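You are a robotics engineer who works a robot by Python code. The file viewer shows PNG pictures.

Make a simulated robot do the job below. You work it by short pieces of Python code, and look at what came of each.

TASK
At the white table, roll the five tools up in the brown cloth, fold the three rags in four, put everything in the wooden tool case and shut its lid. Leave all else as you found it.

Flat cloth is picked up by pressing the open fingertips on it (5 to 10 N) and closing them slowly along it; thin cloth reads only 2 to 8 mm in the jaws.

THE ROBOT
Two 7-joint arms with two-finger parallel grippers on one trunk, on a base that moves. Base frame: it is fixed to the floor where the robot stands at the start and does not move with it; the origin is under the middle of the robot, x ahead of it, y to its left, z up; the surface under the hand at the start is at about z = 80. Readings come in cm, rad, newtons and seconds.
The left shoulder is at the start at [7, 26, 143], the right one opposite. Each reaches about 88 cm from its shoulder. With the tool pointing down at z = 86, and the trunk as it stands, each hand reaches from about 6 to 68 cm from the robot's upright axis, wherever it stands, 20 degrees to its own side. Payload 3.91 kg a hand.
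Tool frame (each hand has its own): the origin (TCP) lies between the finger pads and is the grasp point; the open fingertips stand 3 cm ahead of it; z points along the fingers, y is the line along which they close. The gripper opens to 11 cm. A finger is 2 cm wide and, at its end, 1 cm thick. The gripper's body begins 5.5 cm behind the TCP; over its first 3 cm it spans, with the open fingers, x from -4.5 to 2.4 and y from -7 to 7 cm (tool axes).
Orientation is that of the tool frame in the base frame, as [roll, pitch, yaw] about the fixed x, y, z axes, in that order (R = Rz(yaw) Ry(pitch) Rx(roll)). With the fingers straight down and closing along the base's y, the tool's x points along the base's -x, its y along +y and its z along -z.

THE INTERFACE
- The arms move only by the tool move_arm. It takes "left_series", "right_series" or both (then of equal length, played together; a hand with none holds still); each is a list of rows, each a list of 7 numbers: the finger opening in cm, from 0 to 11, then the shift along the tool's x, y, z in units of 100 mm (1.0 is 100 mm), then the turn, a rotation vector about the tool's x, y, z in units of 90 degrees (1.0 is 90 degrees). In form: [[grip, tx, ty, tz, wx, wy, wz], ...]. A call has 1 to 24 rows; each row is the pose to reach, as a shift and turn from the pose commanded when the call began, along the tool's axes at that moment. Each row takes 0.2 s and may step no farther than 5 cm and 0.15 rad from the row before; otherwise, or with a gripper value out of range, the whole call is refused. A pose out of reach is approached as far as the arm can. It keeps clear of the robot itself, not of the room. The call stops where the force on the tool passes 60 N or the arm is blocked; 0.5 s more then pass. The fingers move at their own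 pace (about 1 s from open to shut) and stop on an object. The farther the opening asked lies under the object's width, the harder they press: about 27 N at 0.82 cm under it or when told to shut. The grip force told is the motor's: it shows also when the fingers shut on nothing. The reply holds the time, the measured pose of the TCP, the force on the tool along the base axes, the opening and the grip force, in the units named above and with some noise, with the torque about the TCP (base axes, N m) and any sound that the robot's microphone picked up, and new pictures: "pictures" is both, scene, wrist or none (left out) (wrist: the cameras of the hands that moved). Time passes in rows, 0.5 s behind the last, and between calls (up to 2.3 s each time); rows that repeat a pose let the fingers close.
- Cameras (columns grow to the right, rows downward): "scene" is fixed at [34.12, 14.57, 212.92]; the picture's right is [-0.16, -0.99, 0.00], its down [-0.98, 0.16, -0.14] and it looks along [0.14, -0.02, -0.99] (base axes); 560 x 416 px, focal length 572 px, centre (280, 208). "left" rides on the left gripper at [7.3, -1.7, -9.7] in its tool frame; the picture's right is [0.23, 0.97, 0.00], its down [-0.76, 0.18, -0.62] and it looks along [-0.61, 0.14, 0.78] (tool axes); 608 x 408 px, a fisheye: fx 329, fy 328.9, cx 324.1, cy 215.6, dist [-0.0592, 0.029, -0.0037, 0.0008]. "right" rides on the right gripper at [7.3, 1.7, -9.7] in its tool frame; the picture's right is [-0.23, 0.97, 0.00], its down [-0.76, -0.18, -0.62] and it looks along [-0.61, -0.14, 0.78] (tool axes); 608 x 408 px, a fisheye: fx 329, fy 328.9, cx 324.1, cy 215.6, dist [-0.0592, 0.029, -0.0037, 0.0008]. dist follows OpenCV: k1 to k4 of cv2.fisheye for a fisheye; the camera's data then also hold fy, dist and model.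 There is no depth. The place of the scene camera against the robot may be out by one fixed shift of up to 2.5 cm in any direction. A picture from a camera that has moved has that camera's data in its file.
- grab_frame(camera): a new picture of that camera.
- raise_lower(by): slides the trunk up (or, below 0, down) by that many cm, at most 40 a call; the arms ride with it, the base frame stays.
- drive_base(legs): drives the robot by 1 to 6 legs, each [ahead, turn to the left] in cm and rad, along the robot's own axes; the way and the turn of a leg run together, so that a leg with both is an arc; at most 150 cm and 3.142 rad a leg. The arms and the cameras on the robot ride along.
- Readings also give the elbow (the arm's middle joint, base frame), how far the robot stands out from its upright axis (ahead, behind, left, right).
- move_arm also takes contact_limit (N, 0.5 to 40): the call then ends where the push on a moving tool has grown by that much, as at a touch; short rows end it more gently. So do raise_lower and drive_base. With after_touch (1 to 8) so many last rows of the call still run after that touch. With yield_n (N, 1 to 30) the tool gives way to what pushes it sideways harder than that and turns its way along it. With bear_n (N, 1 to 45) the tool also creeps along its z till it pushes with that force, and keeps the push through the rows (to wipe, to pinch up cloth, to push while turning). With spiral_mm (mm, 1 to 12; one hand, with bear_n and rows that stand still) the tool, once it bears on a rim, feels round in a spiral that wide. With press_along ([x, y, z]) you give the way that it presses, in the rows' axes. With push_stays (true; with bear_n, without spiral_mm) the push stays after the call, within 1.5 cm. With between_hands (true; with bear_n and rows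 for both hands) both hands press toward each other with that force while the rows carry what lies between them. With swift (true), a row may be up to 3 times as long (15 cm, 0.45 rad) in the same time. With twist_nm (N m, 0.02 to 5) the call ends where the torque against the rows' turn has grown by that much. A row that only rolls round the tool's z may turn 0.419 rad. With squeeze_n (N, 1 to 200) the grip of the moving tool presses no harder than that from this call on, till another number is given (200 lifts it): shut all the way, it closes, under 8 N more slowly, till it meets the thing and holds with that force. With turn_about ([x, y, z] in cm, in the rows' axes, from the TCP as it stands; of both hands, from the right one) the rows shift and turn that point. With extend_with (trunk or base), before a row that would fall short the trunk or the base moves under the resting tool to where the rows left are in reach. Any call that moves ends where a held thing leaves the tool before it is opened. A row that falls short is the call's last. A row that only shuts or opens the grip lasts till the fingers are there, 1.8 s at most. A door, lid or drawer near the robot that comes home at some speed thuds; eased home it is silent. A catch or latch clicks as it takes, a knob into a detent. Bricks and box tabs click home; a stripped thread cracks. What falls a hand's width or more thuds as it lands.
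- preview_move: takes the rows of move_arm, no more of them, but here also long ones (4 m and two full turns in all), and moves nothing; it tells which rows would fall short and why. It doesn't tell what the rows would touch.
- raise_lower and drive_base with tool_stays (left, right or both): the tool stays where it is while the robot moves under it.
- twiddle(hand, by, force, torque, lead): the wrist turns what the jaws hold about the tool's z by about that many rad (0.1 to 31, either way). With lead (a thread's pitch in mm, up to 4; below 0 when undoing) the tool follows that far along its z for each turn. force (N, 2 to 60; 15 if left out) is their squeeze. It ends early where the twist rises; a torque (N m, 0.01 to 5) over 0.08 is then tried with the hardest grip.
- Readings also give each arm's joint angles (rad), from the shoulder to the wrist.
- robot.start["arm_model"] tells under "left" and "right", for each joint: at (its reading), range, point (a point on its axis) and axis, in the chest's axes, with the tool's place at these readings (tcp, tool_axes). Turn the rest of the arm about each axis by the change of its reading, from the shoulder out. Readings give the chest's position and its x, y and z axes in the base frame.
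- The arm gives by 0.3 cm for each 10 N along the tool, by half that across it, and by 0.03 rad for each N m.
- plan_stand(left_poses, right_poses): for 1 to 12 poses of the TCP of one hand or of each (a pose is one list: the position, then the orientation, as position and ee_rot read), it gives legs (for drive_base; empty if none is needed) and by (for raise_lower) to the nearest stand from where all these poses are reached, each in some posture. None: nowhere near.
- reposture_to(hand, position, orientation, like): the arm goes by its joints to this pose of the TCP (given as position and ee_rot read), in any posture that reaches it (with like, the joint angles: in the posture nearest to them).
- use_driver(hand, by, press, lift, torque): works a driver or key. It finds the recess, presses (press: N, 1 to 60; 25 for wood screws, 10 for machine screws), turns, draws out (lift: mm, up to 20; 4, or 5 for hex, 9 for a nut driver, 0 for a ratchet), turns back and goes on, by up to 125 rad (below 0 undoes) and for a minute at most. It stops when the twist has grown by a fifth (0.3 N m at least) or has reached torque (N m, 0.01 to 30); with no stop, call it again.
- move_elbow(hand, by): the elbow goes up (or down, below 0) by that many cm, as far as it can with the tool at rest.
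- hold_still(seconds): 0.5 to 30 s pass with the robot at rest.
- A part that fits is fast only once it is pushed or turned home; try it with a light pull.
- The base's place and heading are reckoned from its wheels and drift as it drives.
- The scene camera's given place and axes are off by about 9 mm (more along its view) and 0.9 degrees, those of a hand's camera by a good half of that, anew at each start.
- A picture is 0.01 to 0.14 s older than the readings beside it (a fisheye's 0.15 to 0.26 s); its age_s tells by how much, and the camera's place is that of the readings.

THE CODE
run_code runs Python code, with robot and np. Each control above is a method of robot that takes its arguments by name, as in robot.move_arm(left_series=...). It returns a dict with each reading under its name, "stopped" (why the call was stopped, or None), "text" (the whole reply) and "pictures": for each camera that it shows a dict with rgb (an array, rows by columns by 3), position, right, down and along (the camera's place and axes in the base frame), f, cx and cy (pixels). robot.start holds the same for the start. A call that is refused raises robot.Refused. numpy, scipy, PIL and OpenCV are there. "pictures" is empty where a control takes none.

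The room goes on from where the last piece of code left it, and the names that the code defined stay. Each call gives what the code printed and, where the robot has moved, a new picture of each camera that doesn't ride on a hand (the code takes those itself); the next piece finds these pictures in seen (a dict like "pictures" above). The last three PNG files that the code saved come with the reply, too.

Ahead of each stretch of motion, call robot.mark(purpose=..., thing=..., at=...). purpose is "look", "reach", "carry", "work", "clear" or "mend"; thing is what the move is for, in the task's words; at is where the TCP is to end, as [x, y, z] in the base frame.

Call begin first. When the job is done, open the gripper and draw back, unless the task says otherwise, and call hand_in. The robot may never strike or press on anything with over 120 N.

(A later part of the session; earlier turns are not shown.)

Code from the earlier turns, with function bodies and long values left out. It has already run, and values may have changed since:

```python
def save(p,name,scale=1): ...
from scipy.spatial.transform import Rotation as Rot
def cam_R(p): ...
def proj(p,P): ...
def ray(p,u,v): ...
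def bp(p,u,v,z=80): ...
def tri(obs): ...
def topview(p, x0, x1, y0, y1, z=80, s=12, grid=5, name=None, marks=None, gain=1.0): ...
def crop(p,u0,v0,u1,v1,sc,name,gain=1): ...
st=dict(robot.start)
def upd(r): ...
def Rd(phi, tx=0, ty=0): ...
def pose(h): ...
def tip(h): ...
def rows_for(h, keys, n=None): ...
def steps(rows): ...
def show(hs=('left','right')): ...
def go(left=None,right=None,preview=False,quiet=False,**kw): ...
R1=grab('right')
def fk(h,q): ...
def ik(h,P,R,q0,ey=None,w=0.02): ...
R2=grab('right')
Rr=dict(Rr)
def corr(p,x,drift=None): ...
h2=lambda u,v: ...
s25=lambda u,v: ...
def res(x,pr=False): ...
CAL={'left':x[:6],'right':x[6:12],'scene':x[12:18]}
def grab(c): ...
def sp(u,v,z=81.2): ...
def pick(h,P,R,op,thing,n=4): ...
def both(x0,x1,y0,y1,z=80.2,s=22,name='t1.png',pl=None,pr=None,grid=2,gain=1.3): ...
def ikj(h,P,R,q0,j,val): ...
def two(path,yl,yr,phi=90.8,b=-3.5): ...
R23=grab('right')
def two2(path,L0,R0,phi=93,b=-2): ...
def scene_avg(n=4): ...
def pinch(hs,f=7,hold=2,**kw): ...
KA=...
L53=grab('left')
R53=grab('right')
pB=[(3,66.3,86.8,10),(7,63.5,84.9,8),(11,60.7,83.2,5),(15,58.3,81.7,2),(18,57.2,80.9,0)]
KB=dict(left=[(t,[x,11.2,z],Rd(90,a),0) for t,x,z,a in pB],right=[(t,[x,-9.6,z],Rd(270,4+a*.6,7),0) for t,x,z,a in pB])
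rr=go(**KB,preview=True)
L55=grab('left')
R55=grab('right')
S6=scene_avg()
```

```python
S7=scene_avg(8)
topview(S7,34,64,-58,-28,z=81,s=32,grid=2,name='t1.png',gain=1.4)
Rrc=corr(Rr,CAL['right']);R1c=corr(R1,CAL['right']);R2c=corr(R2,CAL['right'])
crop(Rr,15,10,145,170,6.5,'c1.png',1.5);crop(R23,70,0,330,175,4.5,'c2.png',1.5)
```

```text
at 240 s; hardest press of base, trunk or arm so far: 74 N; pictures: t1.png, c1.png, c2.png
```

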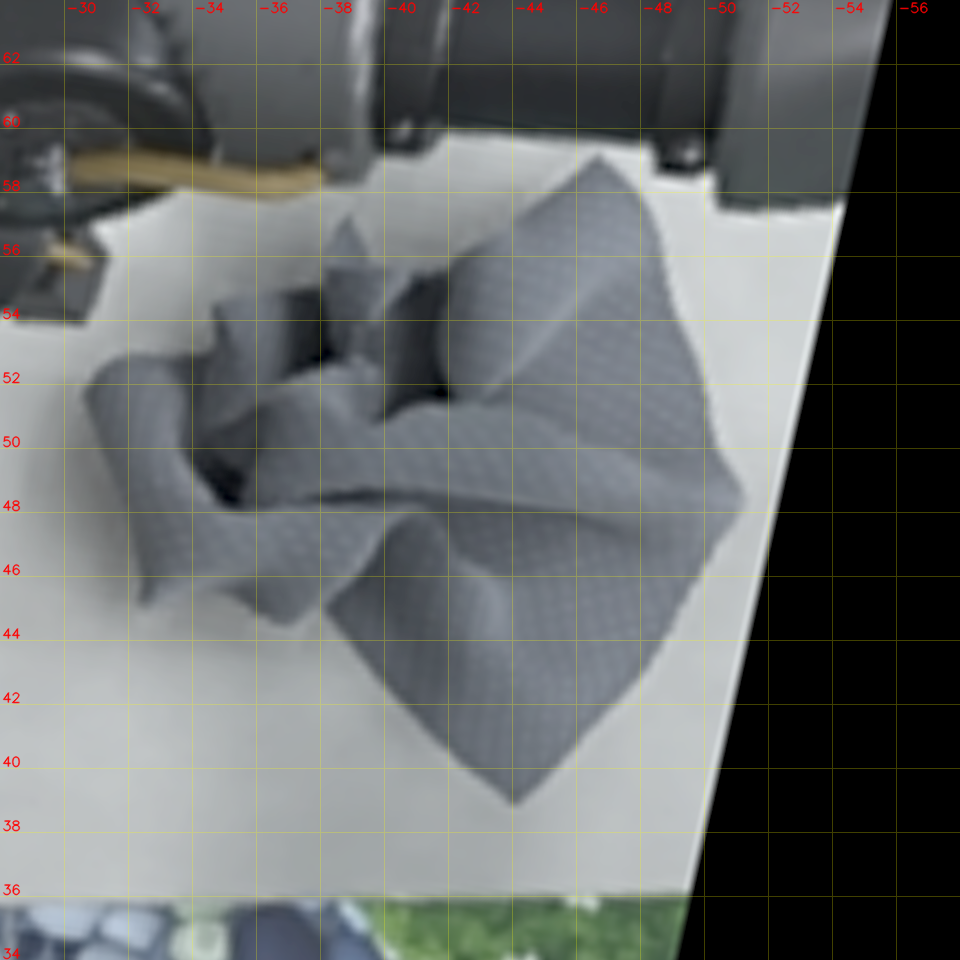

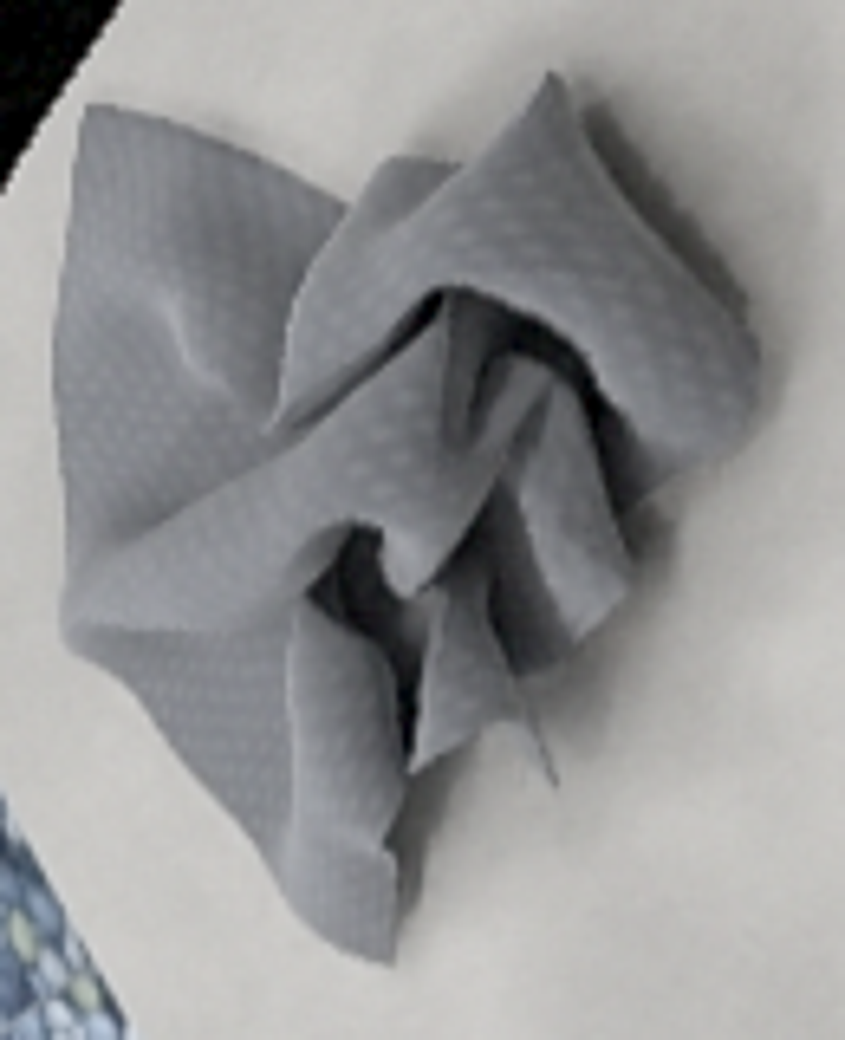

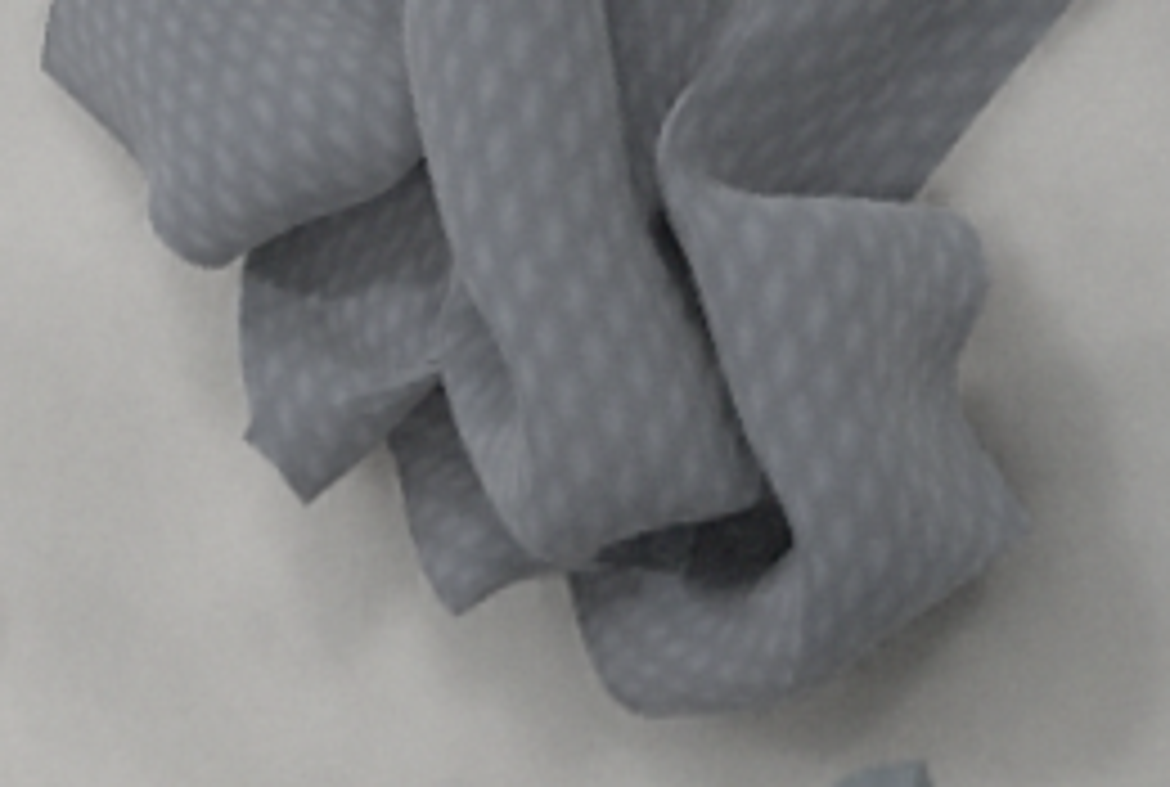

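```python
def base_xyh():
    c=st['chest position'];a=st['chest axes'][0];return np.array([c[0],c[1]]),np.degrees(np.arctan2(a[1],a[0]))
def pre(P,dh):
    c,h=base_xyh();R=Rot.from_euler('z',-dh,degrees=True).as_matrix();P=np.array(P,float)
    return R@(P-[c[0],c[1],0])+[c[0],c[1],0]
dh=-42
K=dict(left=[(12,pre([57,-46.5,90],dh),Rd(24-dh,3),2.6)],right=[(12,pre([41,-44,90],dh),Rd(137-dh),2.6)])
print(K['left'][0][1],K['right'][0][1])
rr=go(**K,preview=True)
if 'every' in rr['text']:
    robot.mark(purpose='reach',thing='grey rag, two corners',at=[49,-45,93])
    r=go(**K)
    r=upd(robot.drive_base(legs=[[0,np.radians(dh)]]));print(r['stopped'],st['time'],st['robot x, y, heading'],base_xyh());show()
    L56=grab('left');R56=grab('right');save(L56,'left.png',1.5);save(R56,'right.png',1.5);both(33,66,-60,-28,pl=L56,pr=R56,z=80.3,gain=1.3,s=23)
```

```text
[65.20810975 -8.86285696 90.        ] [ 51.64496603 -17.7110846   90.        ]
14 rows [(np.float64(2.21), np.float64(0.038)), (np.float64(0.55), np.float64(0.142))] every row is in reach
t 243.3 14 rows; stopped: None ["left joints allow a turn about the tool's z of: [2.618, -2.967]", "right joints allow a turn about the tool's z of: [0.0, -6.283]", 'hardest press of base, trunk or arm so far: 74 N', 'stops so far: 1'] wall 3s
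left tip [65.26 -8.88 89.97] F [-0.1, 0.1, -0.3] open 2.7 grip 0.0 q [ 0.39 -0.16 -0.22  1.32 -0.54 -1.71 -1.2 ] elb [36.1, 2.5, 109.8]
right tip [ 51.65 -17.67  90.05] F [0.4, 0.0, 0.1] open 2.66 grip 0.1 q [ 1.01  0.02 -1.61  1.47 -1.45 -0.55  3.01] elb [51.2, -40.7, 122.7]
None 246.1 [12.13, -16.89, -0.729] (array([ 12.04, -17.04]), np.float64(-41.8585988330313))
left tip [ 56.93 -46.59  90.01] F [-0.2, 0.2, -0.2] open 2.7 grip 0.0 q [ 0.39 -0.16 -0.22  1.32 -0.54 -1.71 -1.2 ] elb [43.0, -18.6, 109.7]
right tip [ 40.97 -44.03  89.98] F [-0.1, -0.1, -0.2] open 2.66 grip 0.1 q [ 1.01  0.03 -1.61  1.47 -1.45 -0.55  3.01] elb [25.0, -60.9, 122.6]
at 246 s; hardest press of base, trunk or arm so far: 74 N; pictures: scene, left.png, right.png, t1.png
```

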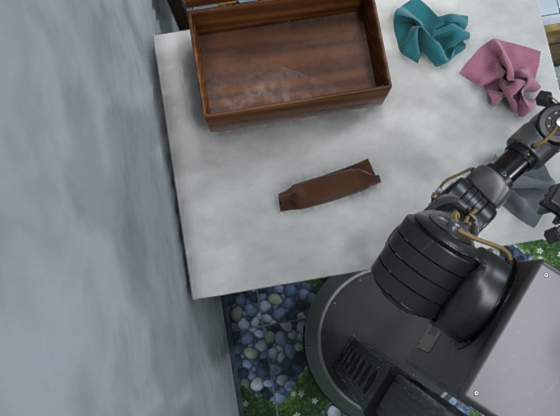

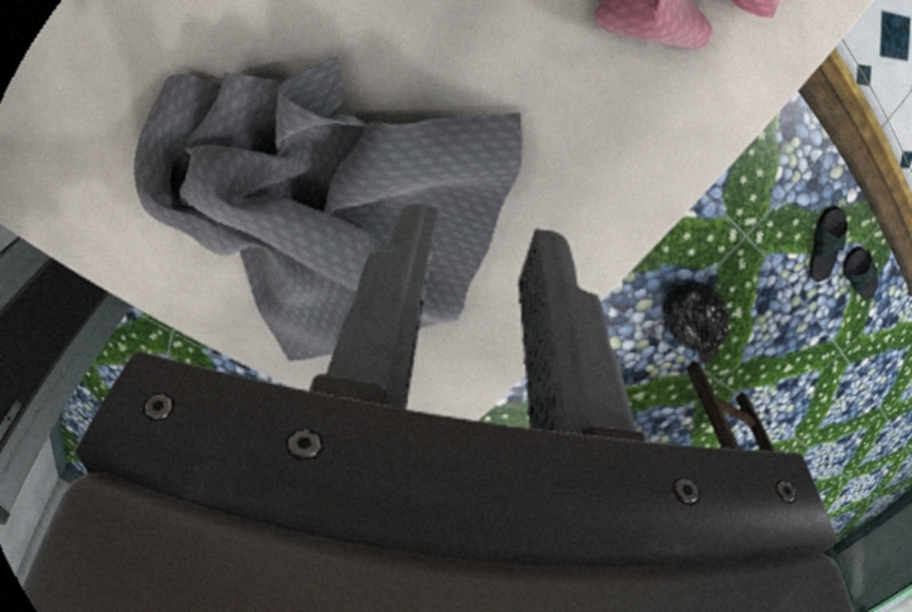

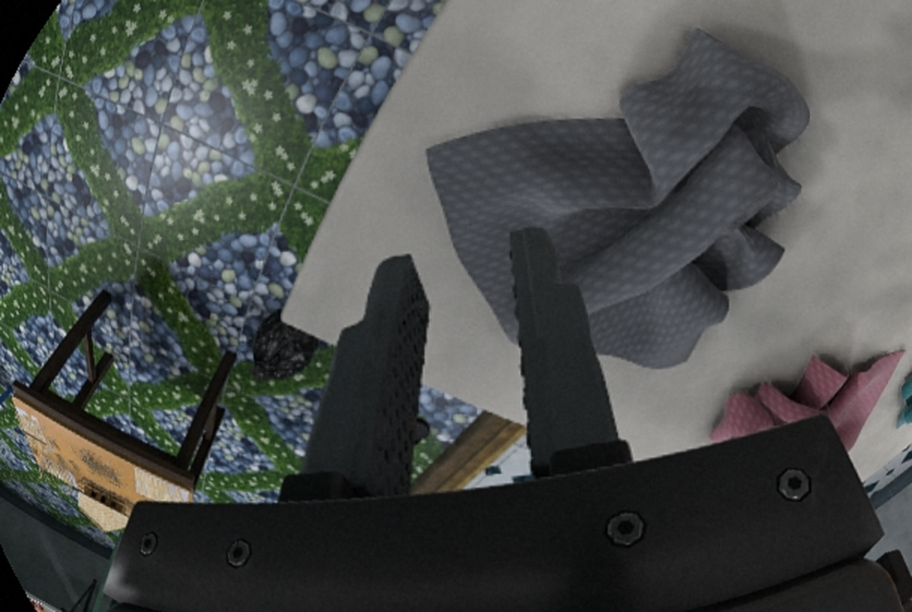

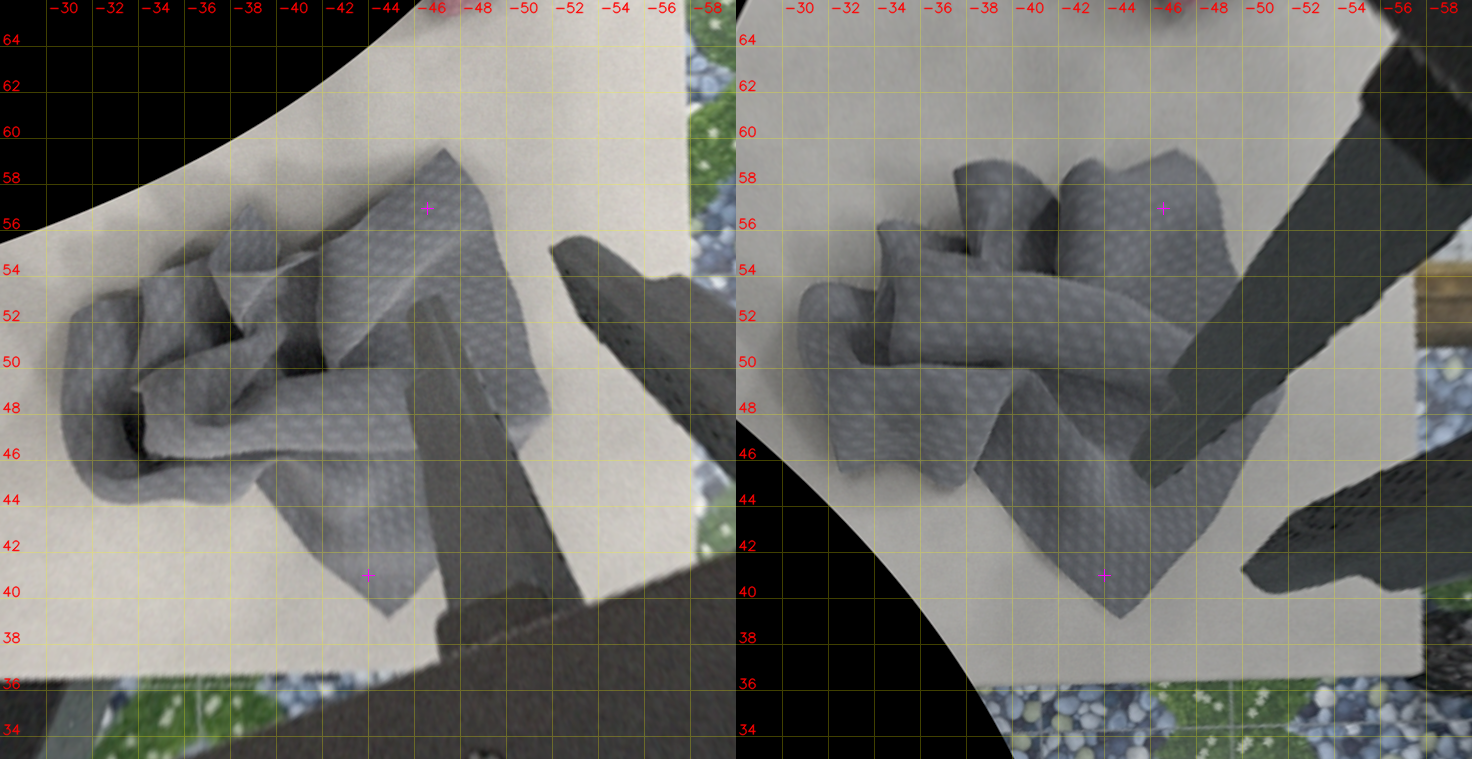

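```python
K=dict(left=[(4,[56.9,-46.7,83.5],Rd(30),2.6),(7,[56.9,-46.7,80.45],None,2.6)],right=[(4,[41.45,-44.55,83.5],Rd(139),2.6),(7,[41.45,-44.55,80.35],None,2.6)])
rr=go(**K,preview=True)
if 'every' in rr['text']:
    robot.mark(purpose='reach',thing='grey rag, two corners',at=[49,-45.5,83.3])
    r=go(**K)
    L57=grab('left');R57=grab('right');both(33,66,-60,-28,pl=L57,pr=R57,z=80.3,gain=1.3,s=23)
    r=pinch(['left','right'],f=6,hold=2)
    L58=grab('left');R58=grab('right');save(L58,'left.png',1.5);save(R58,'right.png',1.5)
```

```text
7 rows [(np.float64(1.86), np.float64(0.039)), (np.float64(1.86), np.float64(0.013))] every row is in reach
t 248.1 7 rows; stopped: None ["left joints allow a turn about the tool's z of: [4.014, -1.047]", "right joints allow a turn about the tool's z of: [2.443, -6.109]", 'hardest press of base, trunk or arm so far: 74 N', 'stops so far: 1'] wall 3s
left tip [ 56.97 -46.69  80.51] F [-0.4, 0.0, -0.3] open 2.7 grip 0.0 q [ 0.48 -0.11 -0.37  0.91 -0.4  -1.38 -1.12] elb [45.9, -19.5, 111.1]
right tip [ 41.51 -44.56  80.37] F [-0.1, 0.0, 0.1] open 2.37 grip 0.1 q [ 0.92 -0.02 -1.76  1.14 -1.12 -0.52  2.66] elb [24.5, -57.9, 119.5]
t 250.7 None [] wall 8
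left tip [ 56.91 -46.72  80.15] F [-1.2, -0.2, 6.5] open 0.78 grip 24.4 q [ 0.48 -0.11 -0.38  0.89 -0.4  -1.36 -1.12] elb [46.0, -19.5, 111.1]
right tip [ 41.47 -44.48  80.17] F [0.4, -0.6, 5.6] open 0.0 grip 21.1 q [ 0.91 -0.02 -1.76  1.14 -1.11 -0.52  2.66] elb [24.3, -57.9, 119.3]
at 251 s; hardest press of base, trunk or arm so far: 74 N; pictures: scene, t1.png, left.png, right.png
```

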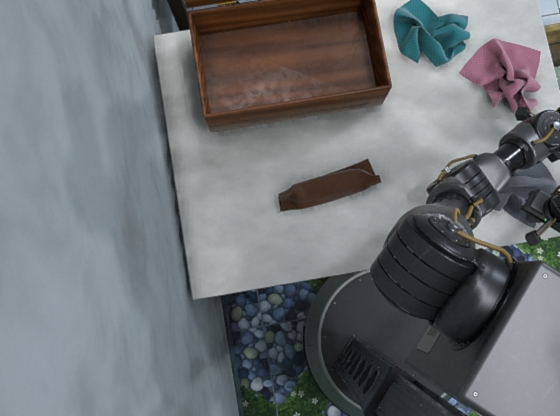

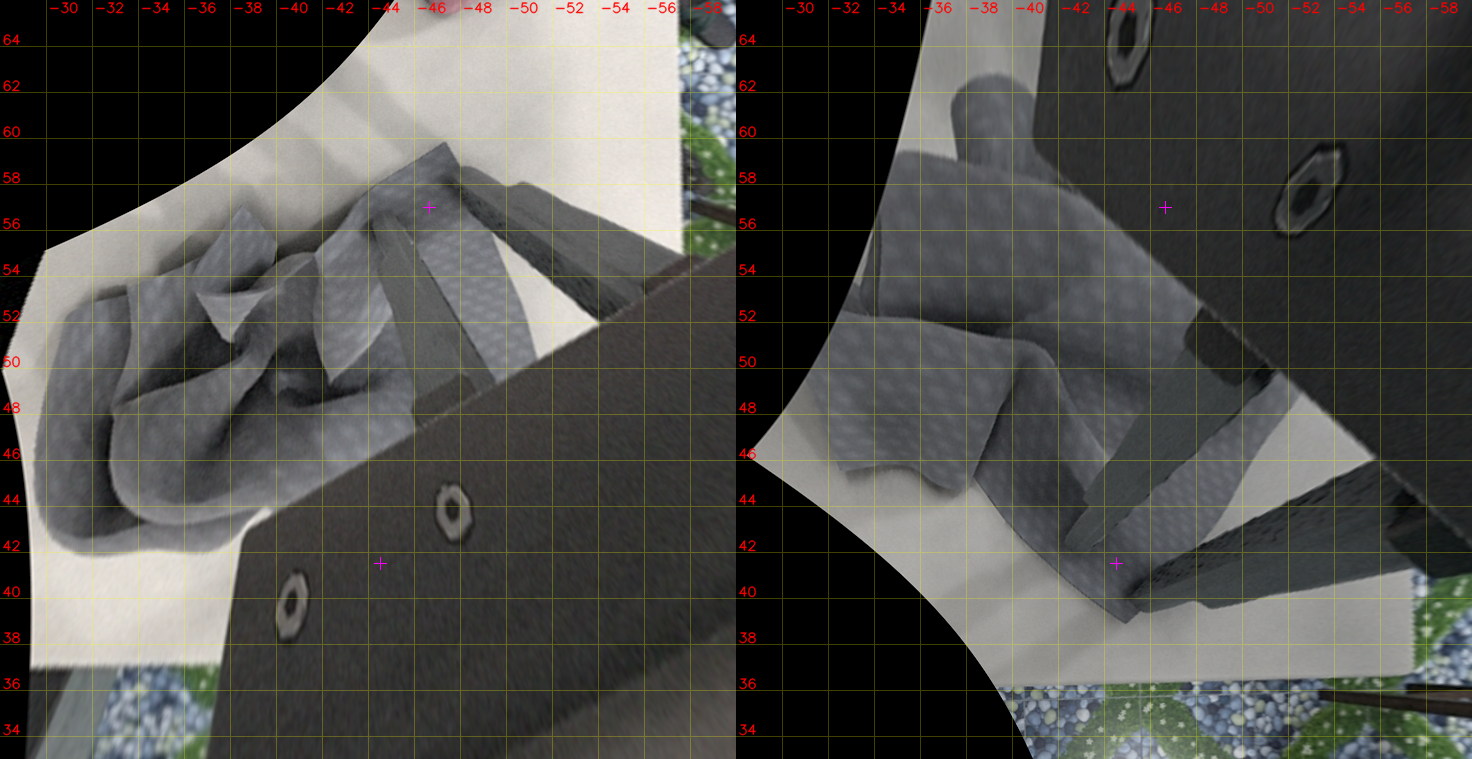

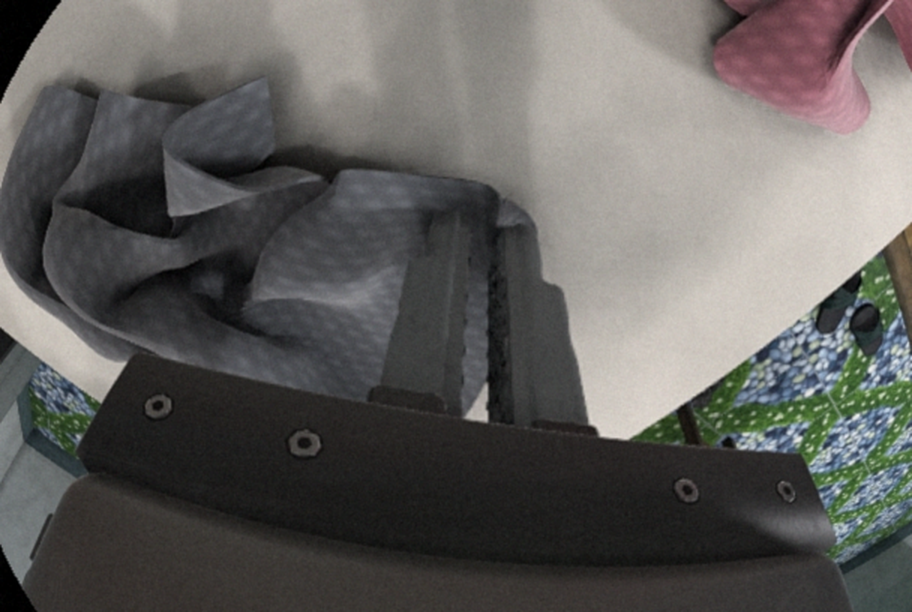

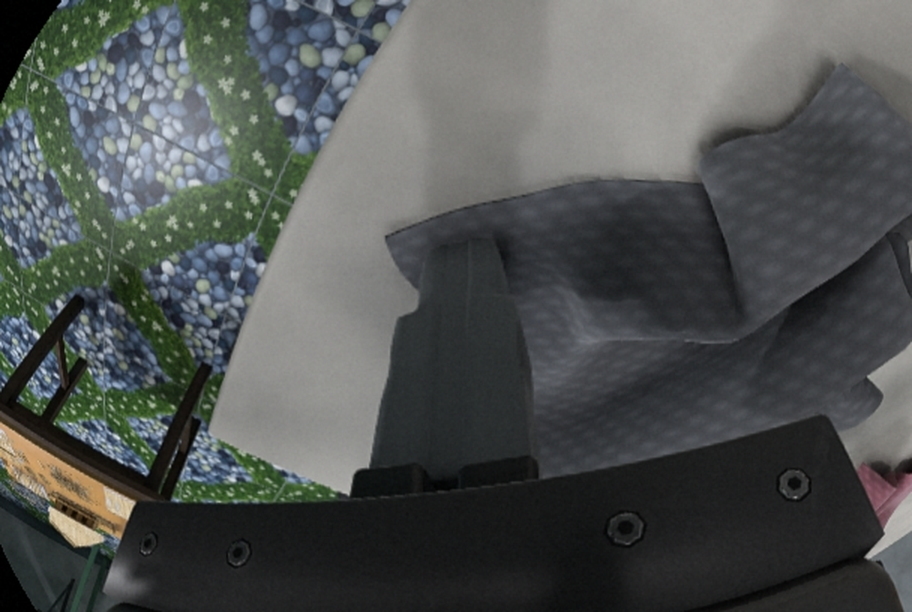

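```python
crop(L58,250,90,400,220,7,'c1.png',1.6);crop(R58,230,100,400,240,6,'c2.png',1.7)
both(33,66,-60,-28,pl=L58,pr=R58,z=80.3,gain=1.4,s=23)
```

```text
at 251 s; hardest press of base, trunk or arm so far: 74 N; pictures: c1.png, c2.png, t1.png
```

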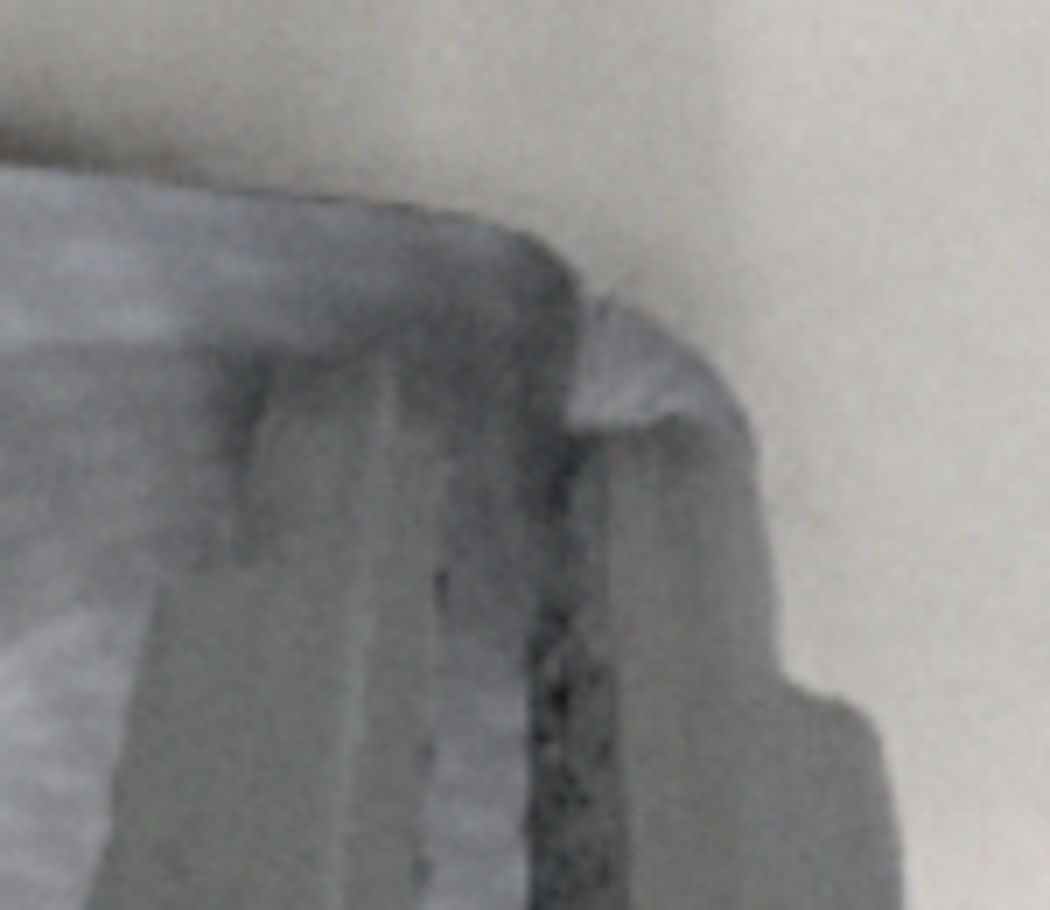

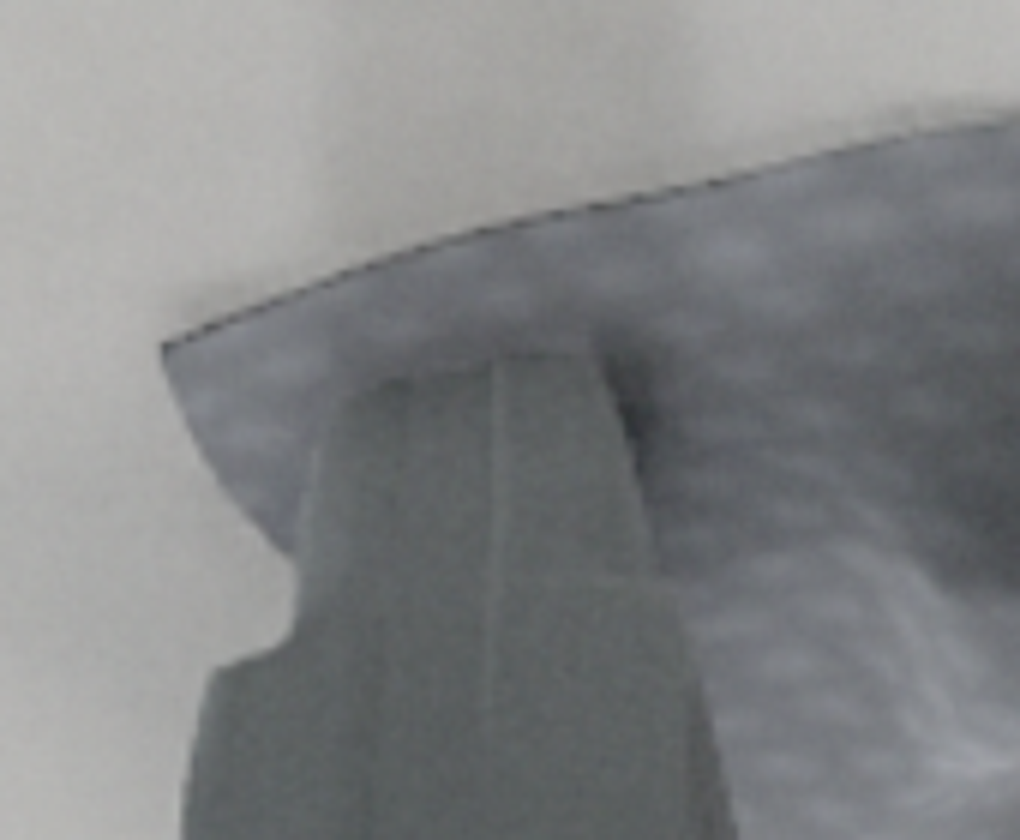

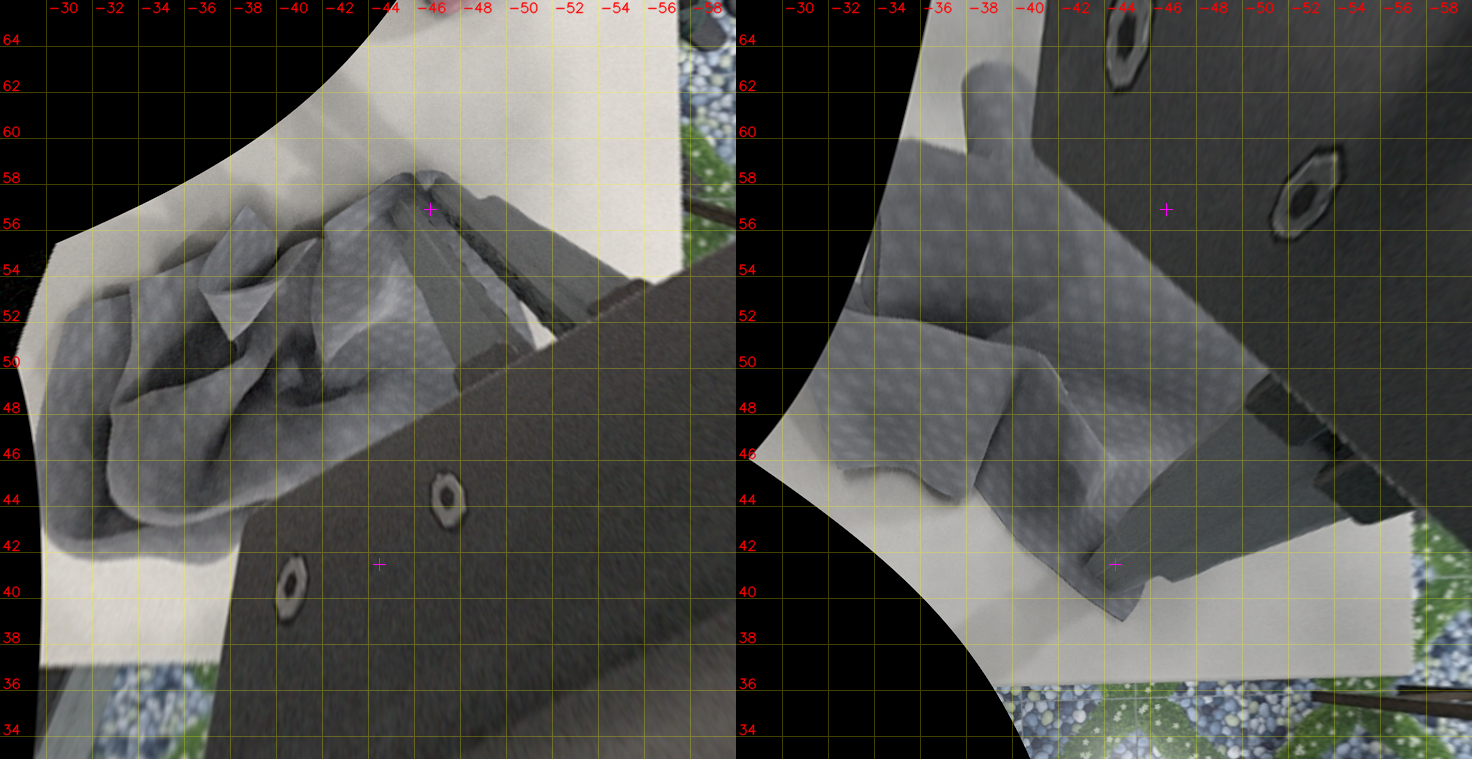

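```python
robot.mark(purpose='mend',thing='grey rag, near corner',at=[42.1,-43.95,83.3])
r=go(right=[(1,[41.5,-44.5,81.3],None,0),(3,[42.07,-43.95,81.8],Rd(138),4.4),(6,[42.07,-43.95,80.35],None,4.4)],quiet=True)
r=pinch(['right'],f=7,hold=2)
R59=grab('right');save(R59,'right.png',1.5)
```

```text
t 252.4 6 rows; stopped: None ["right joints allow a turn about the tool's z of: [2.269, -6.109]", 'hardest press of base, trunk or arm so far: 74 N', 'stops so far: 1'] wall 5s
t 259.7 None [] wall 25
right tip [ 42.05 -44.01  80.16] F [-0.3, -0.9, 6.0] open 0.38 grip 3.6 q [ 0.9  -0.04 -1.74  1.11 -1.12 -0.53  2.65] elb [24.6, -57.2, 119.2]
at 260 s; hardest press of base, trunk or arm so far: 74 N; pictures: scene, right.png
```

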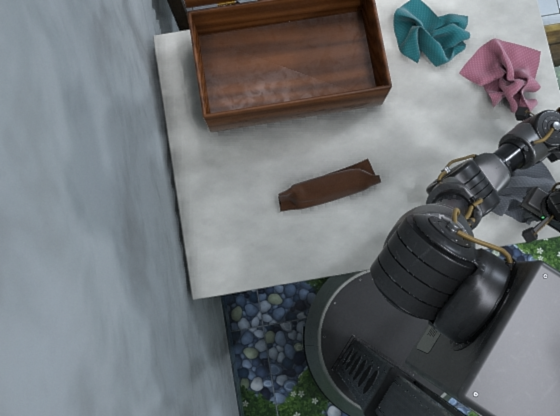

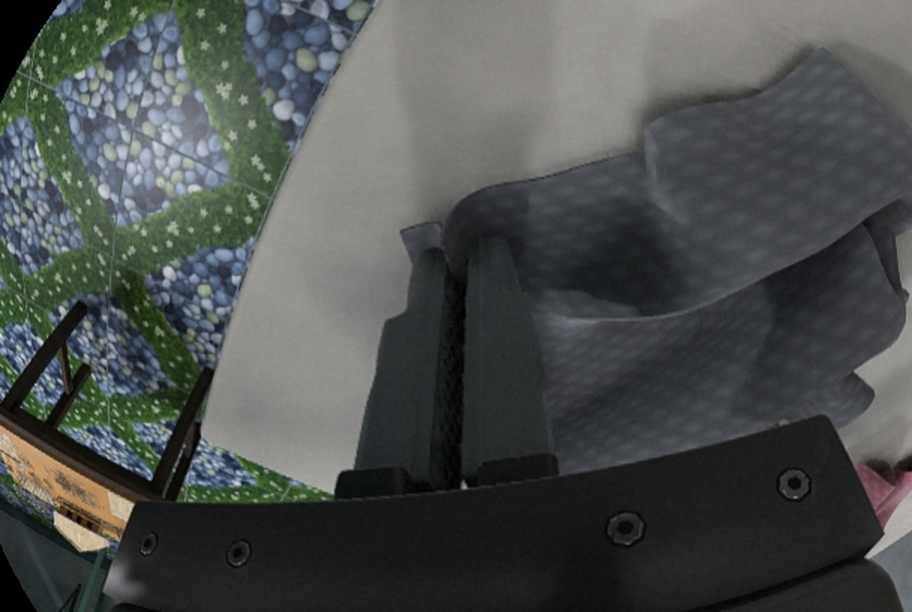

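```python
def W(f,l,z,h=None):
    c,hh=base_xyh();a=np.radians(hh if h is None else h);return np.array([c[0]+f*np.cos(a)-l*np.sin(a),c[1]+f*np.sin(a)+l*np.cos(a),z])
def RW(phi,tx=0,ty=0,h=None):
    return Rot.from_euler('z',base_xyh()[1] if h is None else h,degrees=True).as_matrix()@Rd(phi,tx,ty)
robot.mark(purpose='work',thing='grey rag, spreading it',at=list(W(46,4,92)))
K=dict(left=[(3,W(53,8.2,83),RW(73),0),(9,W(51,10.5,90),RW(78,8),0)],right=[(3,W(40.3,0,83),RW(184),0),(9,W(41.5,-3.5,90),RW(218,8),0)])
rr=go(**K,preview=True)
if 'every' in rr['text']:
    r=go(**K)
    L60=grab('left');R60=grab('right');save(L60,'left.png',1.5);save(R60,'right.png',1.5)
```

```text
9 rows [(np.float64(1.56), np.float64(0.037)), (np.float64(1.6), np.float64(0.13))] every row is in reach
t 262.0 9 rows; stopped: None ["left joints allow a turn about the tool's z of: [2.618, -5.411]", "right joints allow a turn about the tool's z of: [0.524, -5.76]", 'hardest press of base, trunk or arm so far: 74 N', 'stops so far: 1'] wall 7s
left tip [ 56.99 -43.11  89.77] F [-0.4, 0.1, -0.5] open 0.77 grip 24.0 q [ 0.27 -0.09 -0.25  1.52 -0.48 -1.69 -1.04] elb [41.5, -14.0, 107.5]
right tip [ 40.61 -47.23  89.81] F [0.0, -0.2, -0.4] open 0.26 grip 27.2 q [ 1.15  0.06 -1.88  1.61 -1.25 -0.57  2.45] elb [25.8, -63.4, 126.6]
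at 262 s; hardest press of base, trunk or arm so far: 74 N; pictures: scene, left.png, right.png
```

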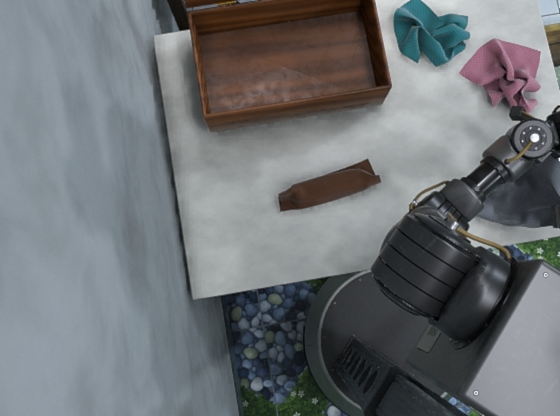

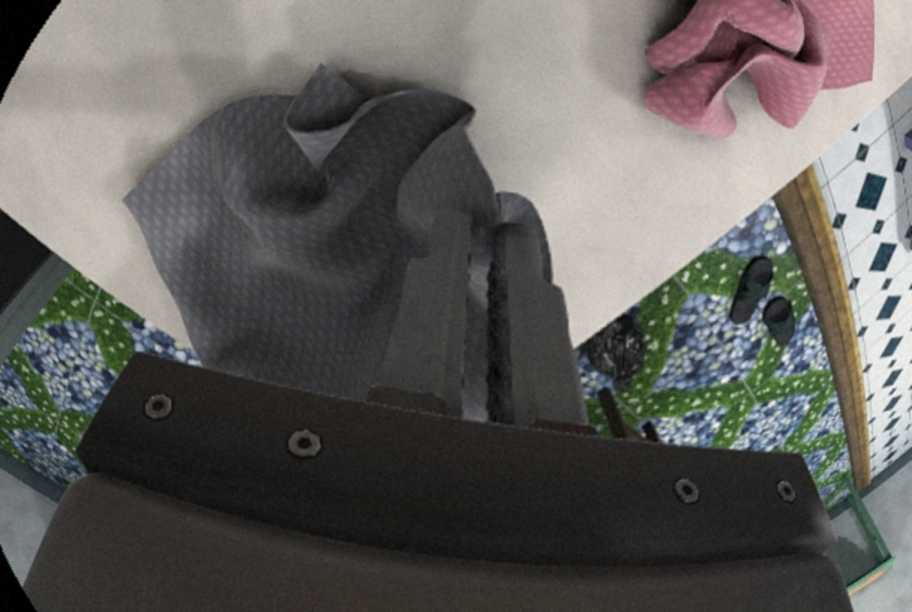

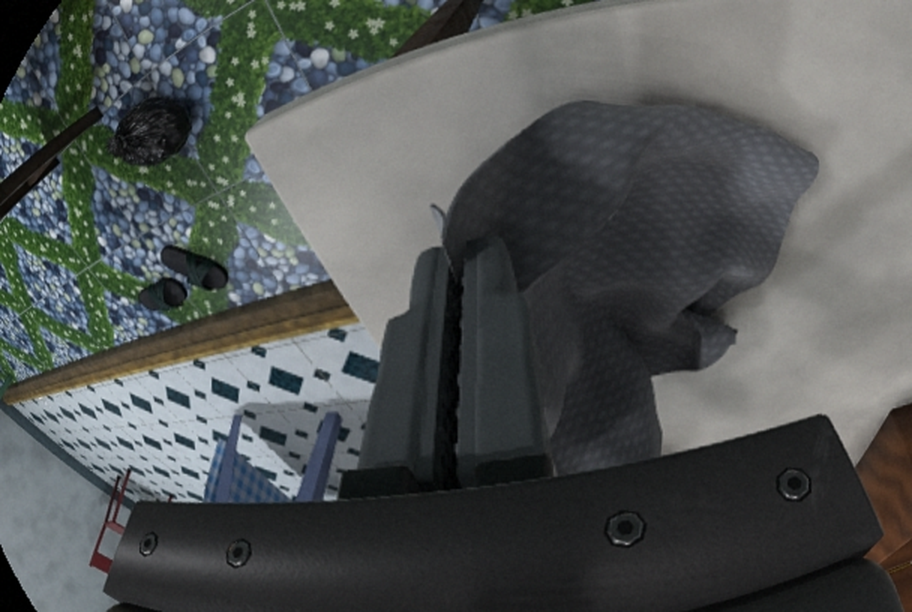

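```python
K=dict(left=[(6,W(51,10,99),RW(85,22),0),(12,W(52,10,108),RW(90,36),0)],right=[(6,W(47,-8.5,99),RW(250,15),0),(12,W(52,-10,108),RW(270,25),0)])
rr=go(**K,preview=True)
if 'every' in rr['text']:
    robot.mark(purpose='work',thing='grey rag, spreading it',at=list(W(50,0,110)))
    r=go(**K)
    L61=grab('left');R61=grab('right');save(L61,'left.png',1.5);save(R61,'right.png',1.5)
```

```text
12 rows [(np.float64(1.72), np.float64(0.052)), (np.float64(2.21), np.float64(0.11))] every row is in reach
t 265.3 12 rows; stopped: None ["left joints allow a turn about the tool's z of: [2.443, 0.0]", "right joints allow a turn about the tool's z of: [1.222, -4.887]", 'hardest press of base, trunk or arm so far: 74 N', 'stops so far: 1'] wall 9s
left tip [ 57.4  -44.29 108.02] F [-0.6, -0.4, -0.1] open 0.19 grip 9.2 q [ 0.3   0.05 -0.48  2.1  -0.47 -1.82 -0.64] elb [45.2, -11.2, 107.7]
right tip [ 44.14 -59.12 108.06] F [0.1, 0.4, 0.0] open 0.26 grip 27.2 q [ 1.68  0.19 -2.02  1.98 -1.23 -0.5   1.78] elb [25.0, -69.4, 145.6]
at 265 s; hardest press of base, trunk or arm so far: 74 N; pictures: scene, left.png, right.png
```

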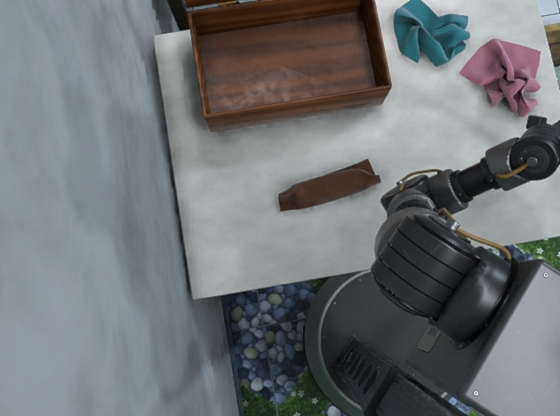

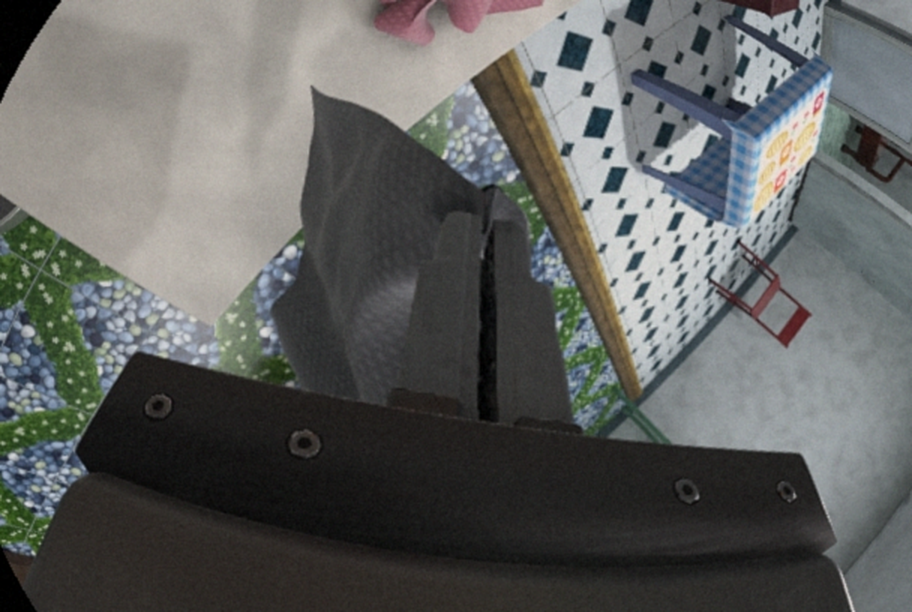

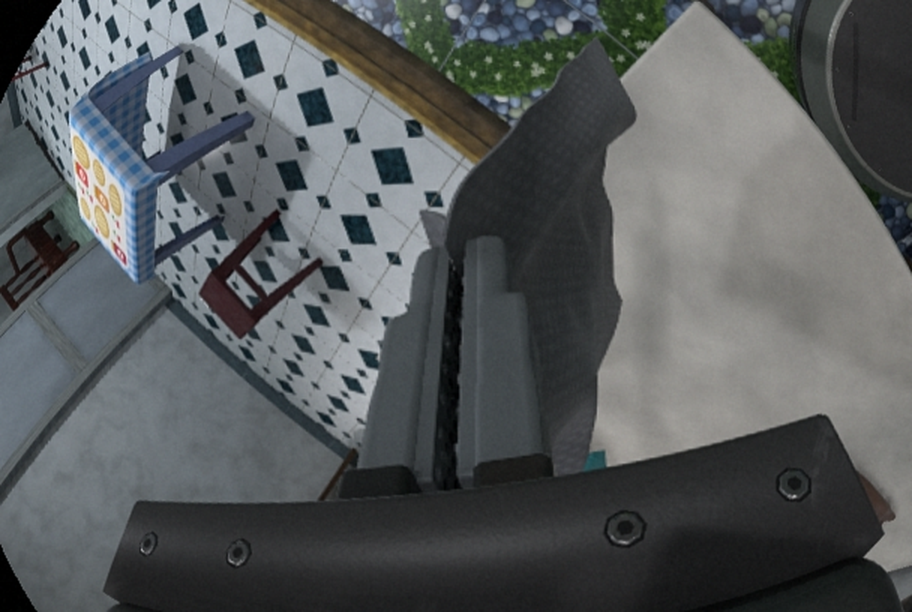

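```python
robot.mark(purpose='carry',thing='grey rag, to the free part of the table',at=list(W(50,0,110,h=-15)))
r=upd(robot.drive_base(legs=[[0,np.radians(27)]]));print(r['stopped'],st['time'],base_xyh());show()
L62=grab('left');R62=grab('right');save(L62,'left.png',2);save(R62,'right.png',2);S8=scene_avg();crop(S8,400,60,560,250,5,'c1.png',1.3)
```

```text
None 267.9 (array([ 12.08, -17.05]), np.float64(-14.761643653958863))
left tip [ 64.96 -20.63 107.97] F [0.2, -0.3, -0.4] open 0.19 grip 9.1 q [ 0.3   0.05 -0.48  2.1  -0.46 -1.82 -0.65] elb [39.0, 3.2, 107.7]
right tip [ 59.79 -39.93 107.99] F [-0.1, 0.1, -0.2] open 0.26 grip 26.6 q [ 1.67  0.19 -2.02  1.98 -1.23 -0.5   1.78] elb [47.5, -57.7, 145.5]
at 269 s; hardest press of base, trunk or arm so far: 74 N; pictures: scene, left.png, right.png, c1.png
```

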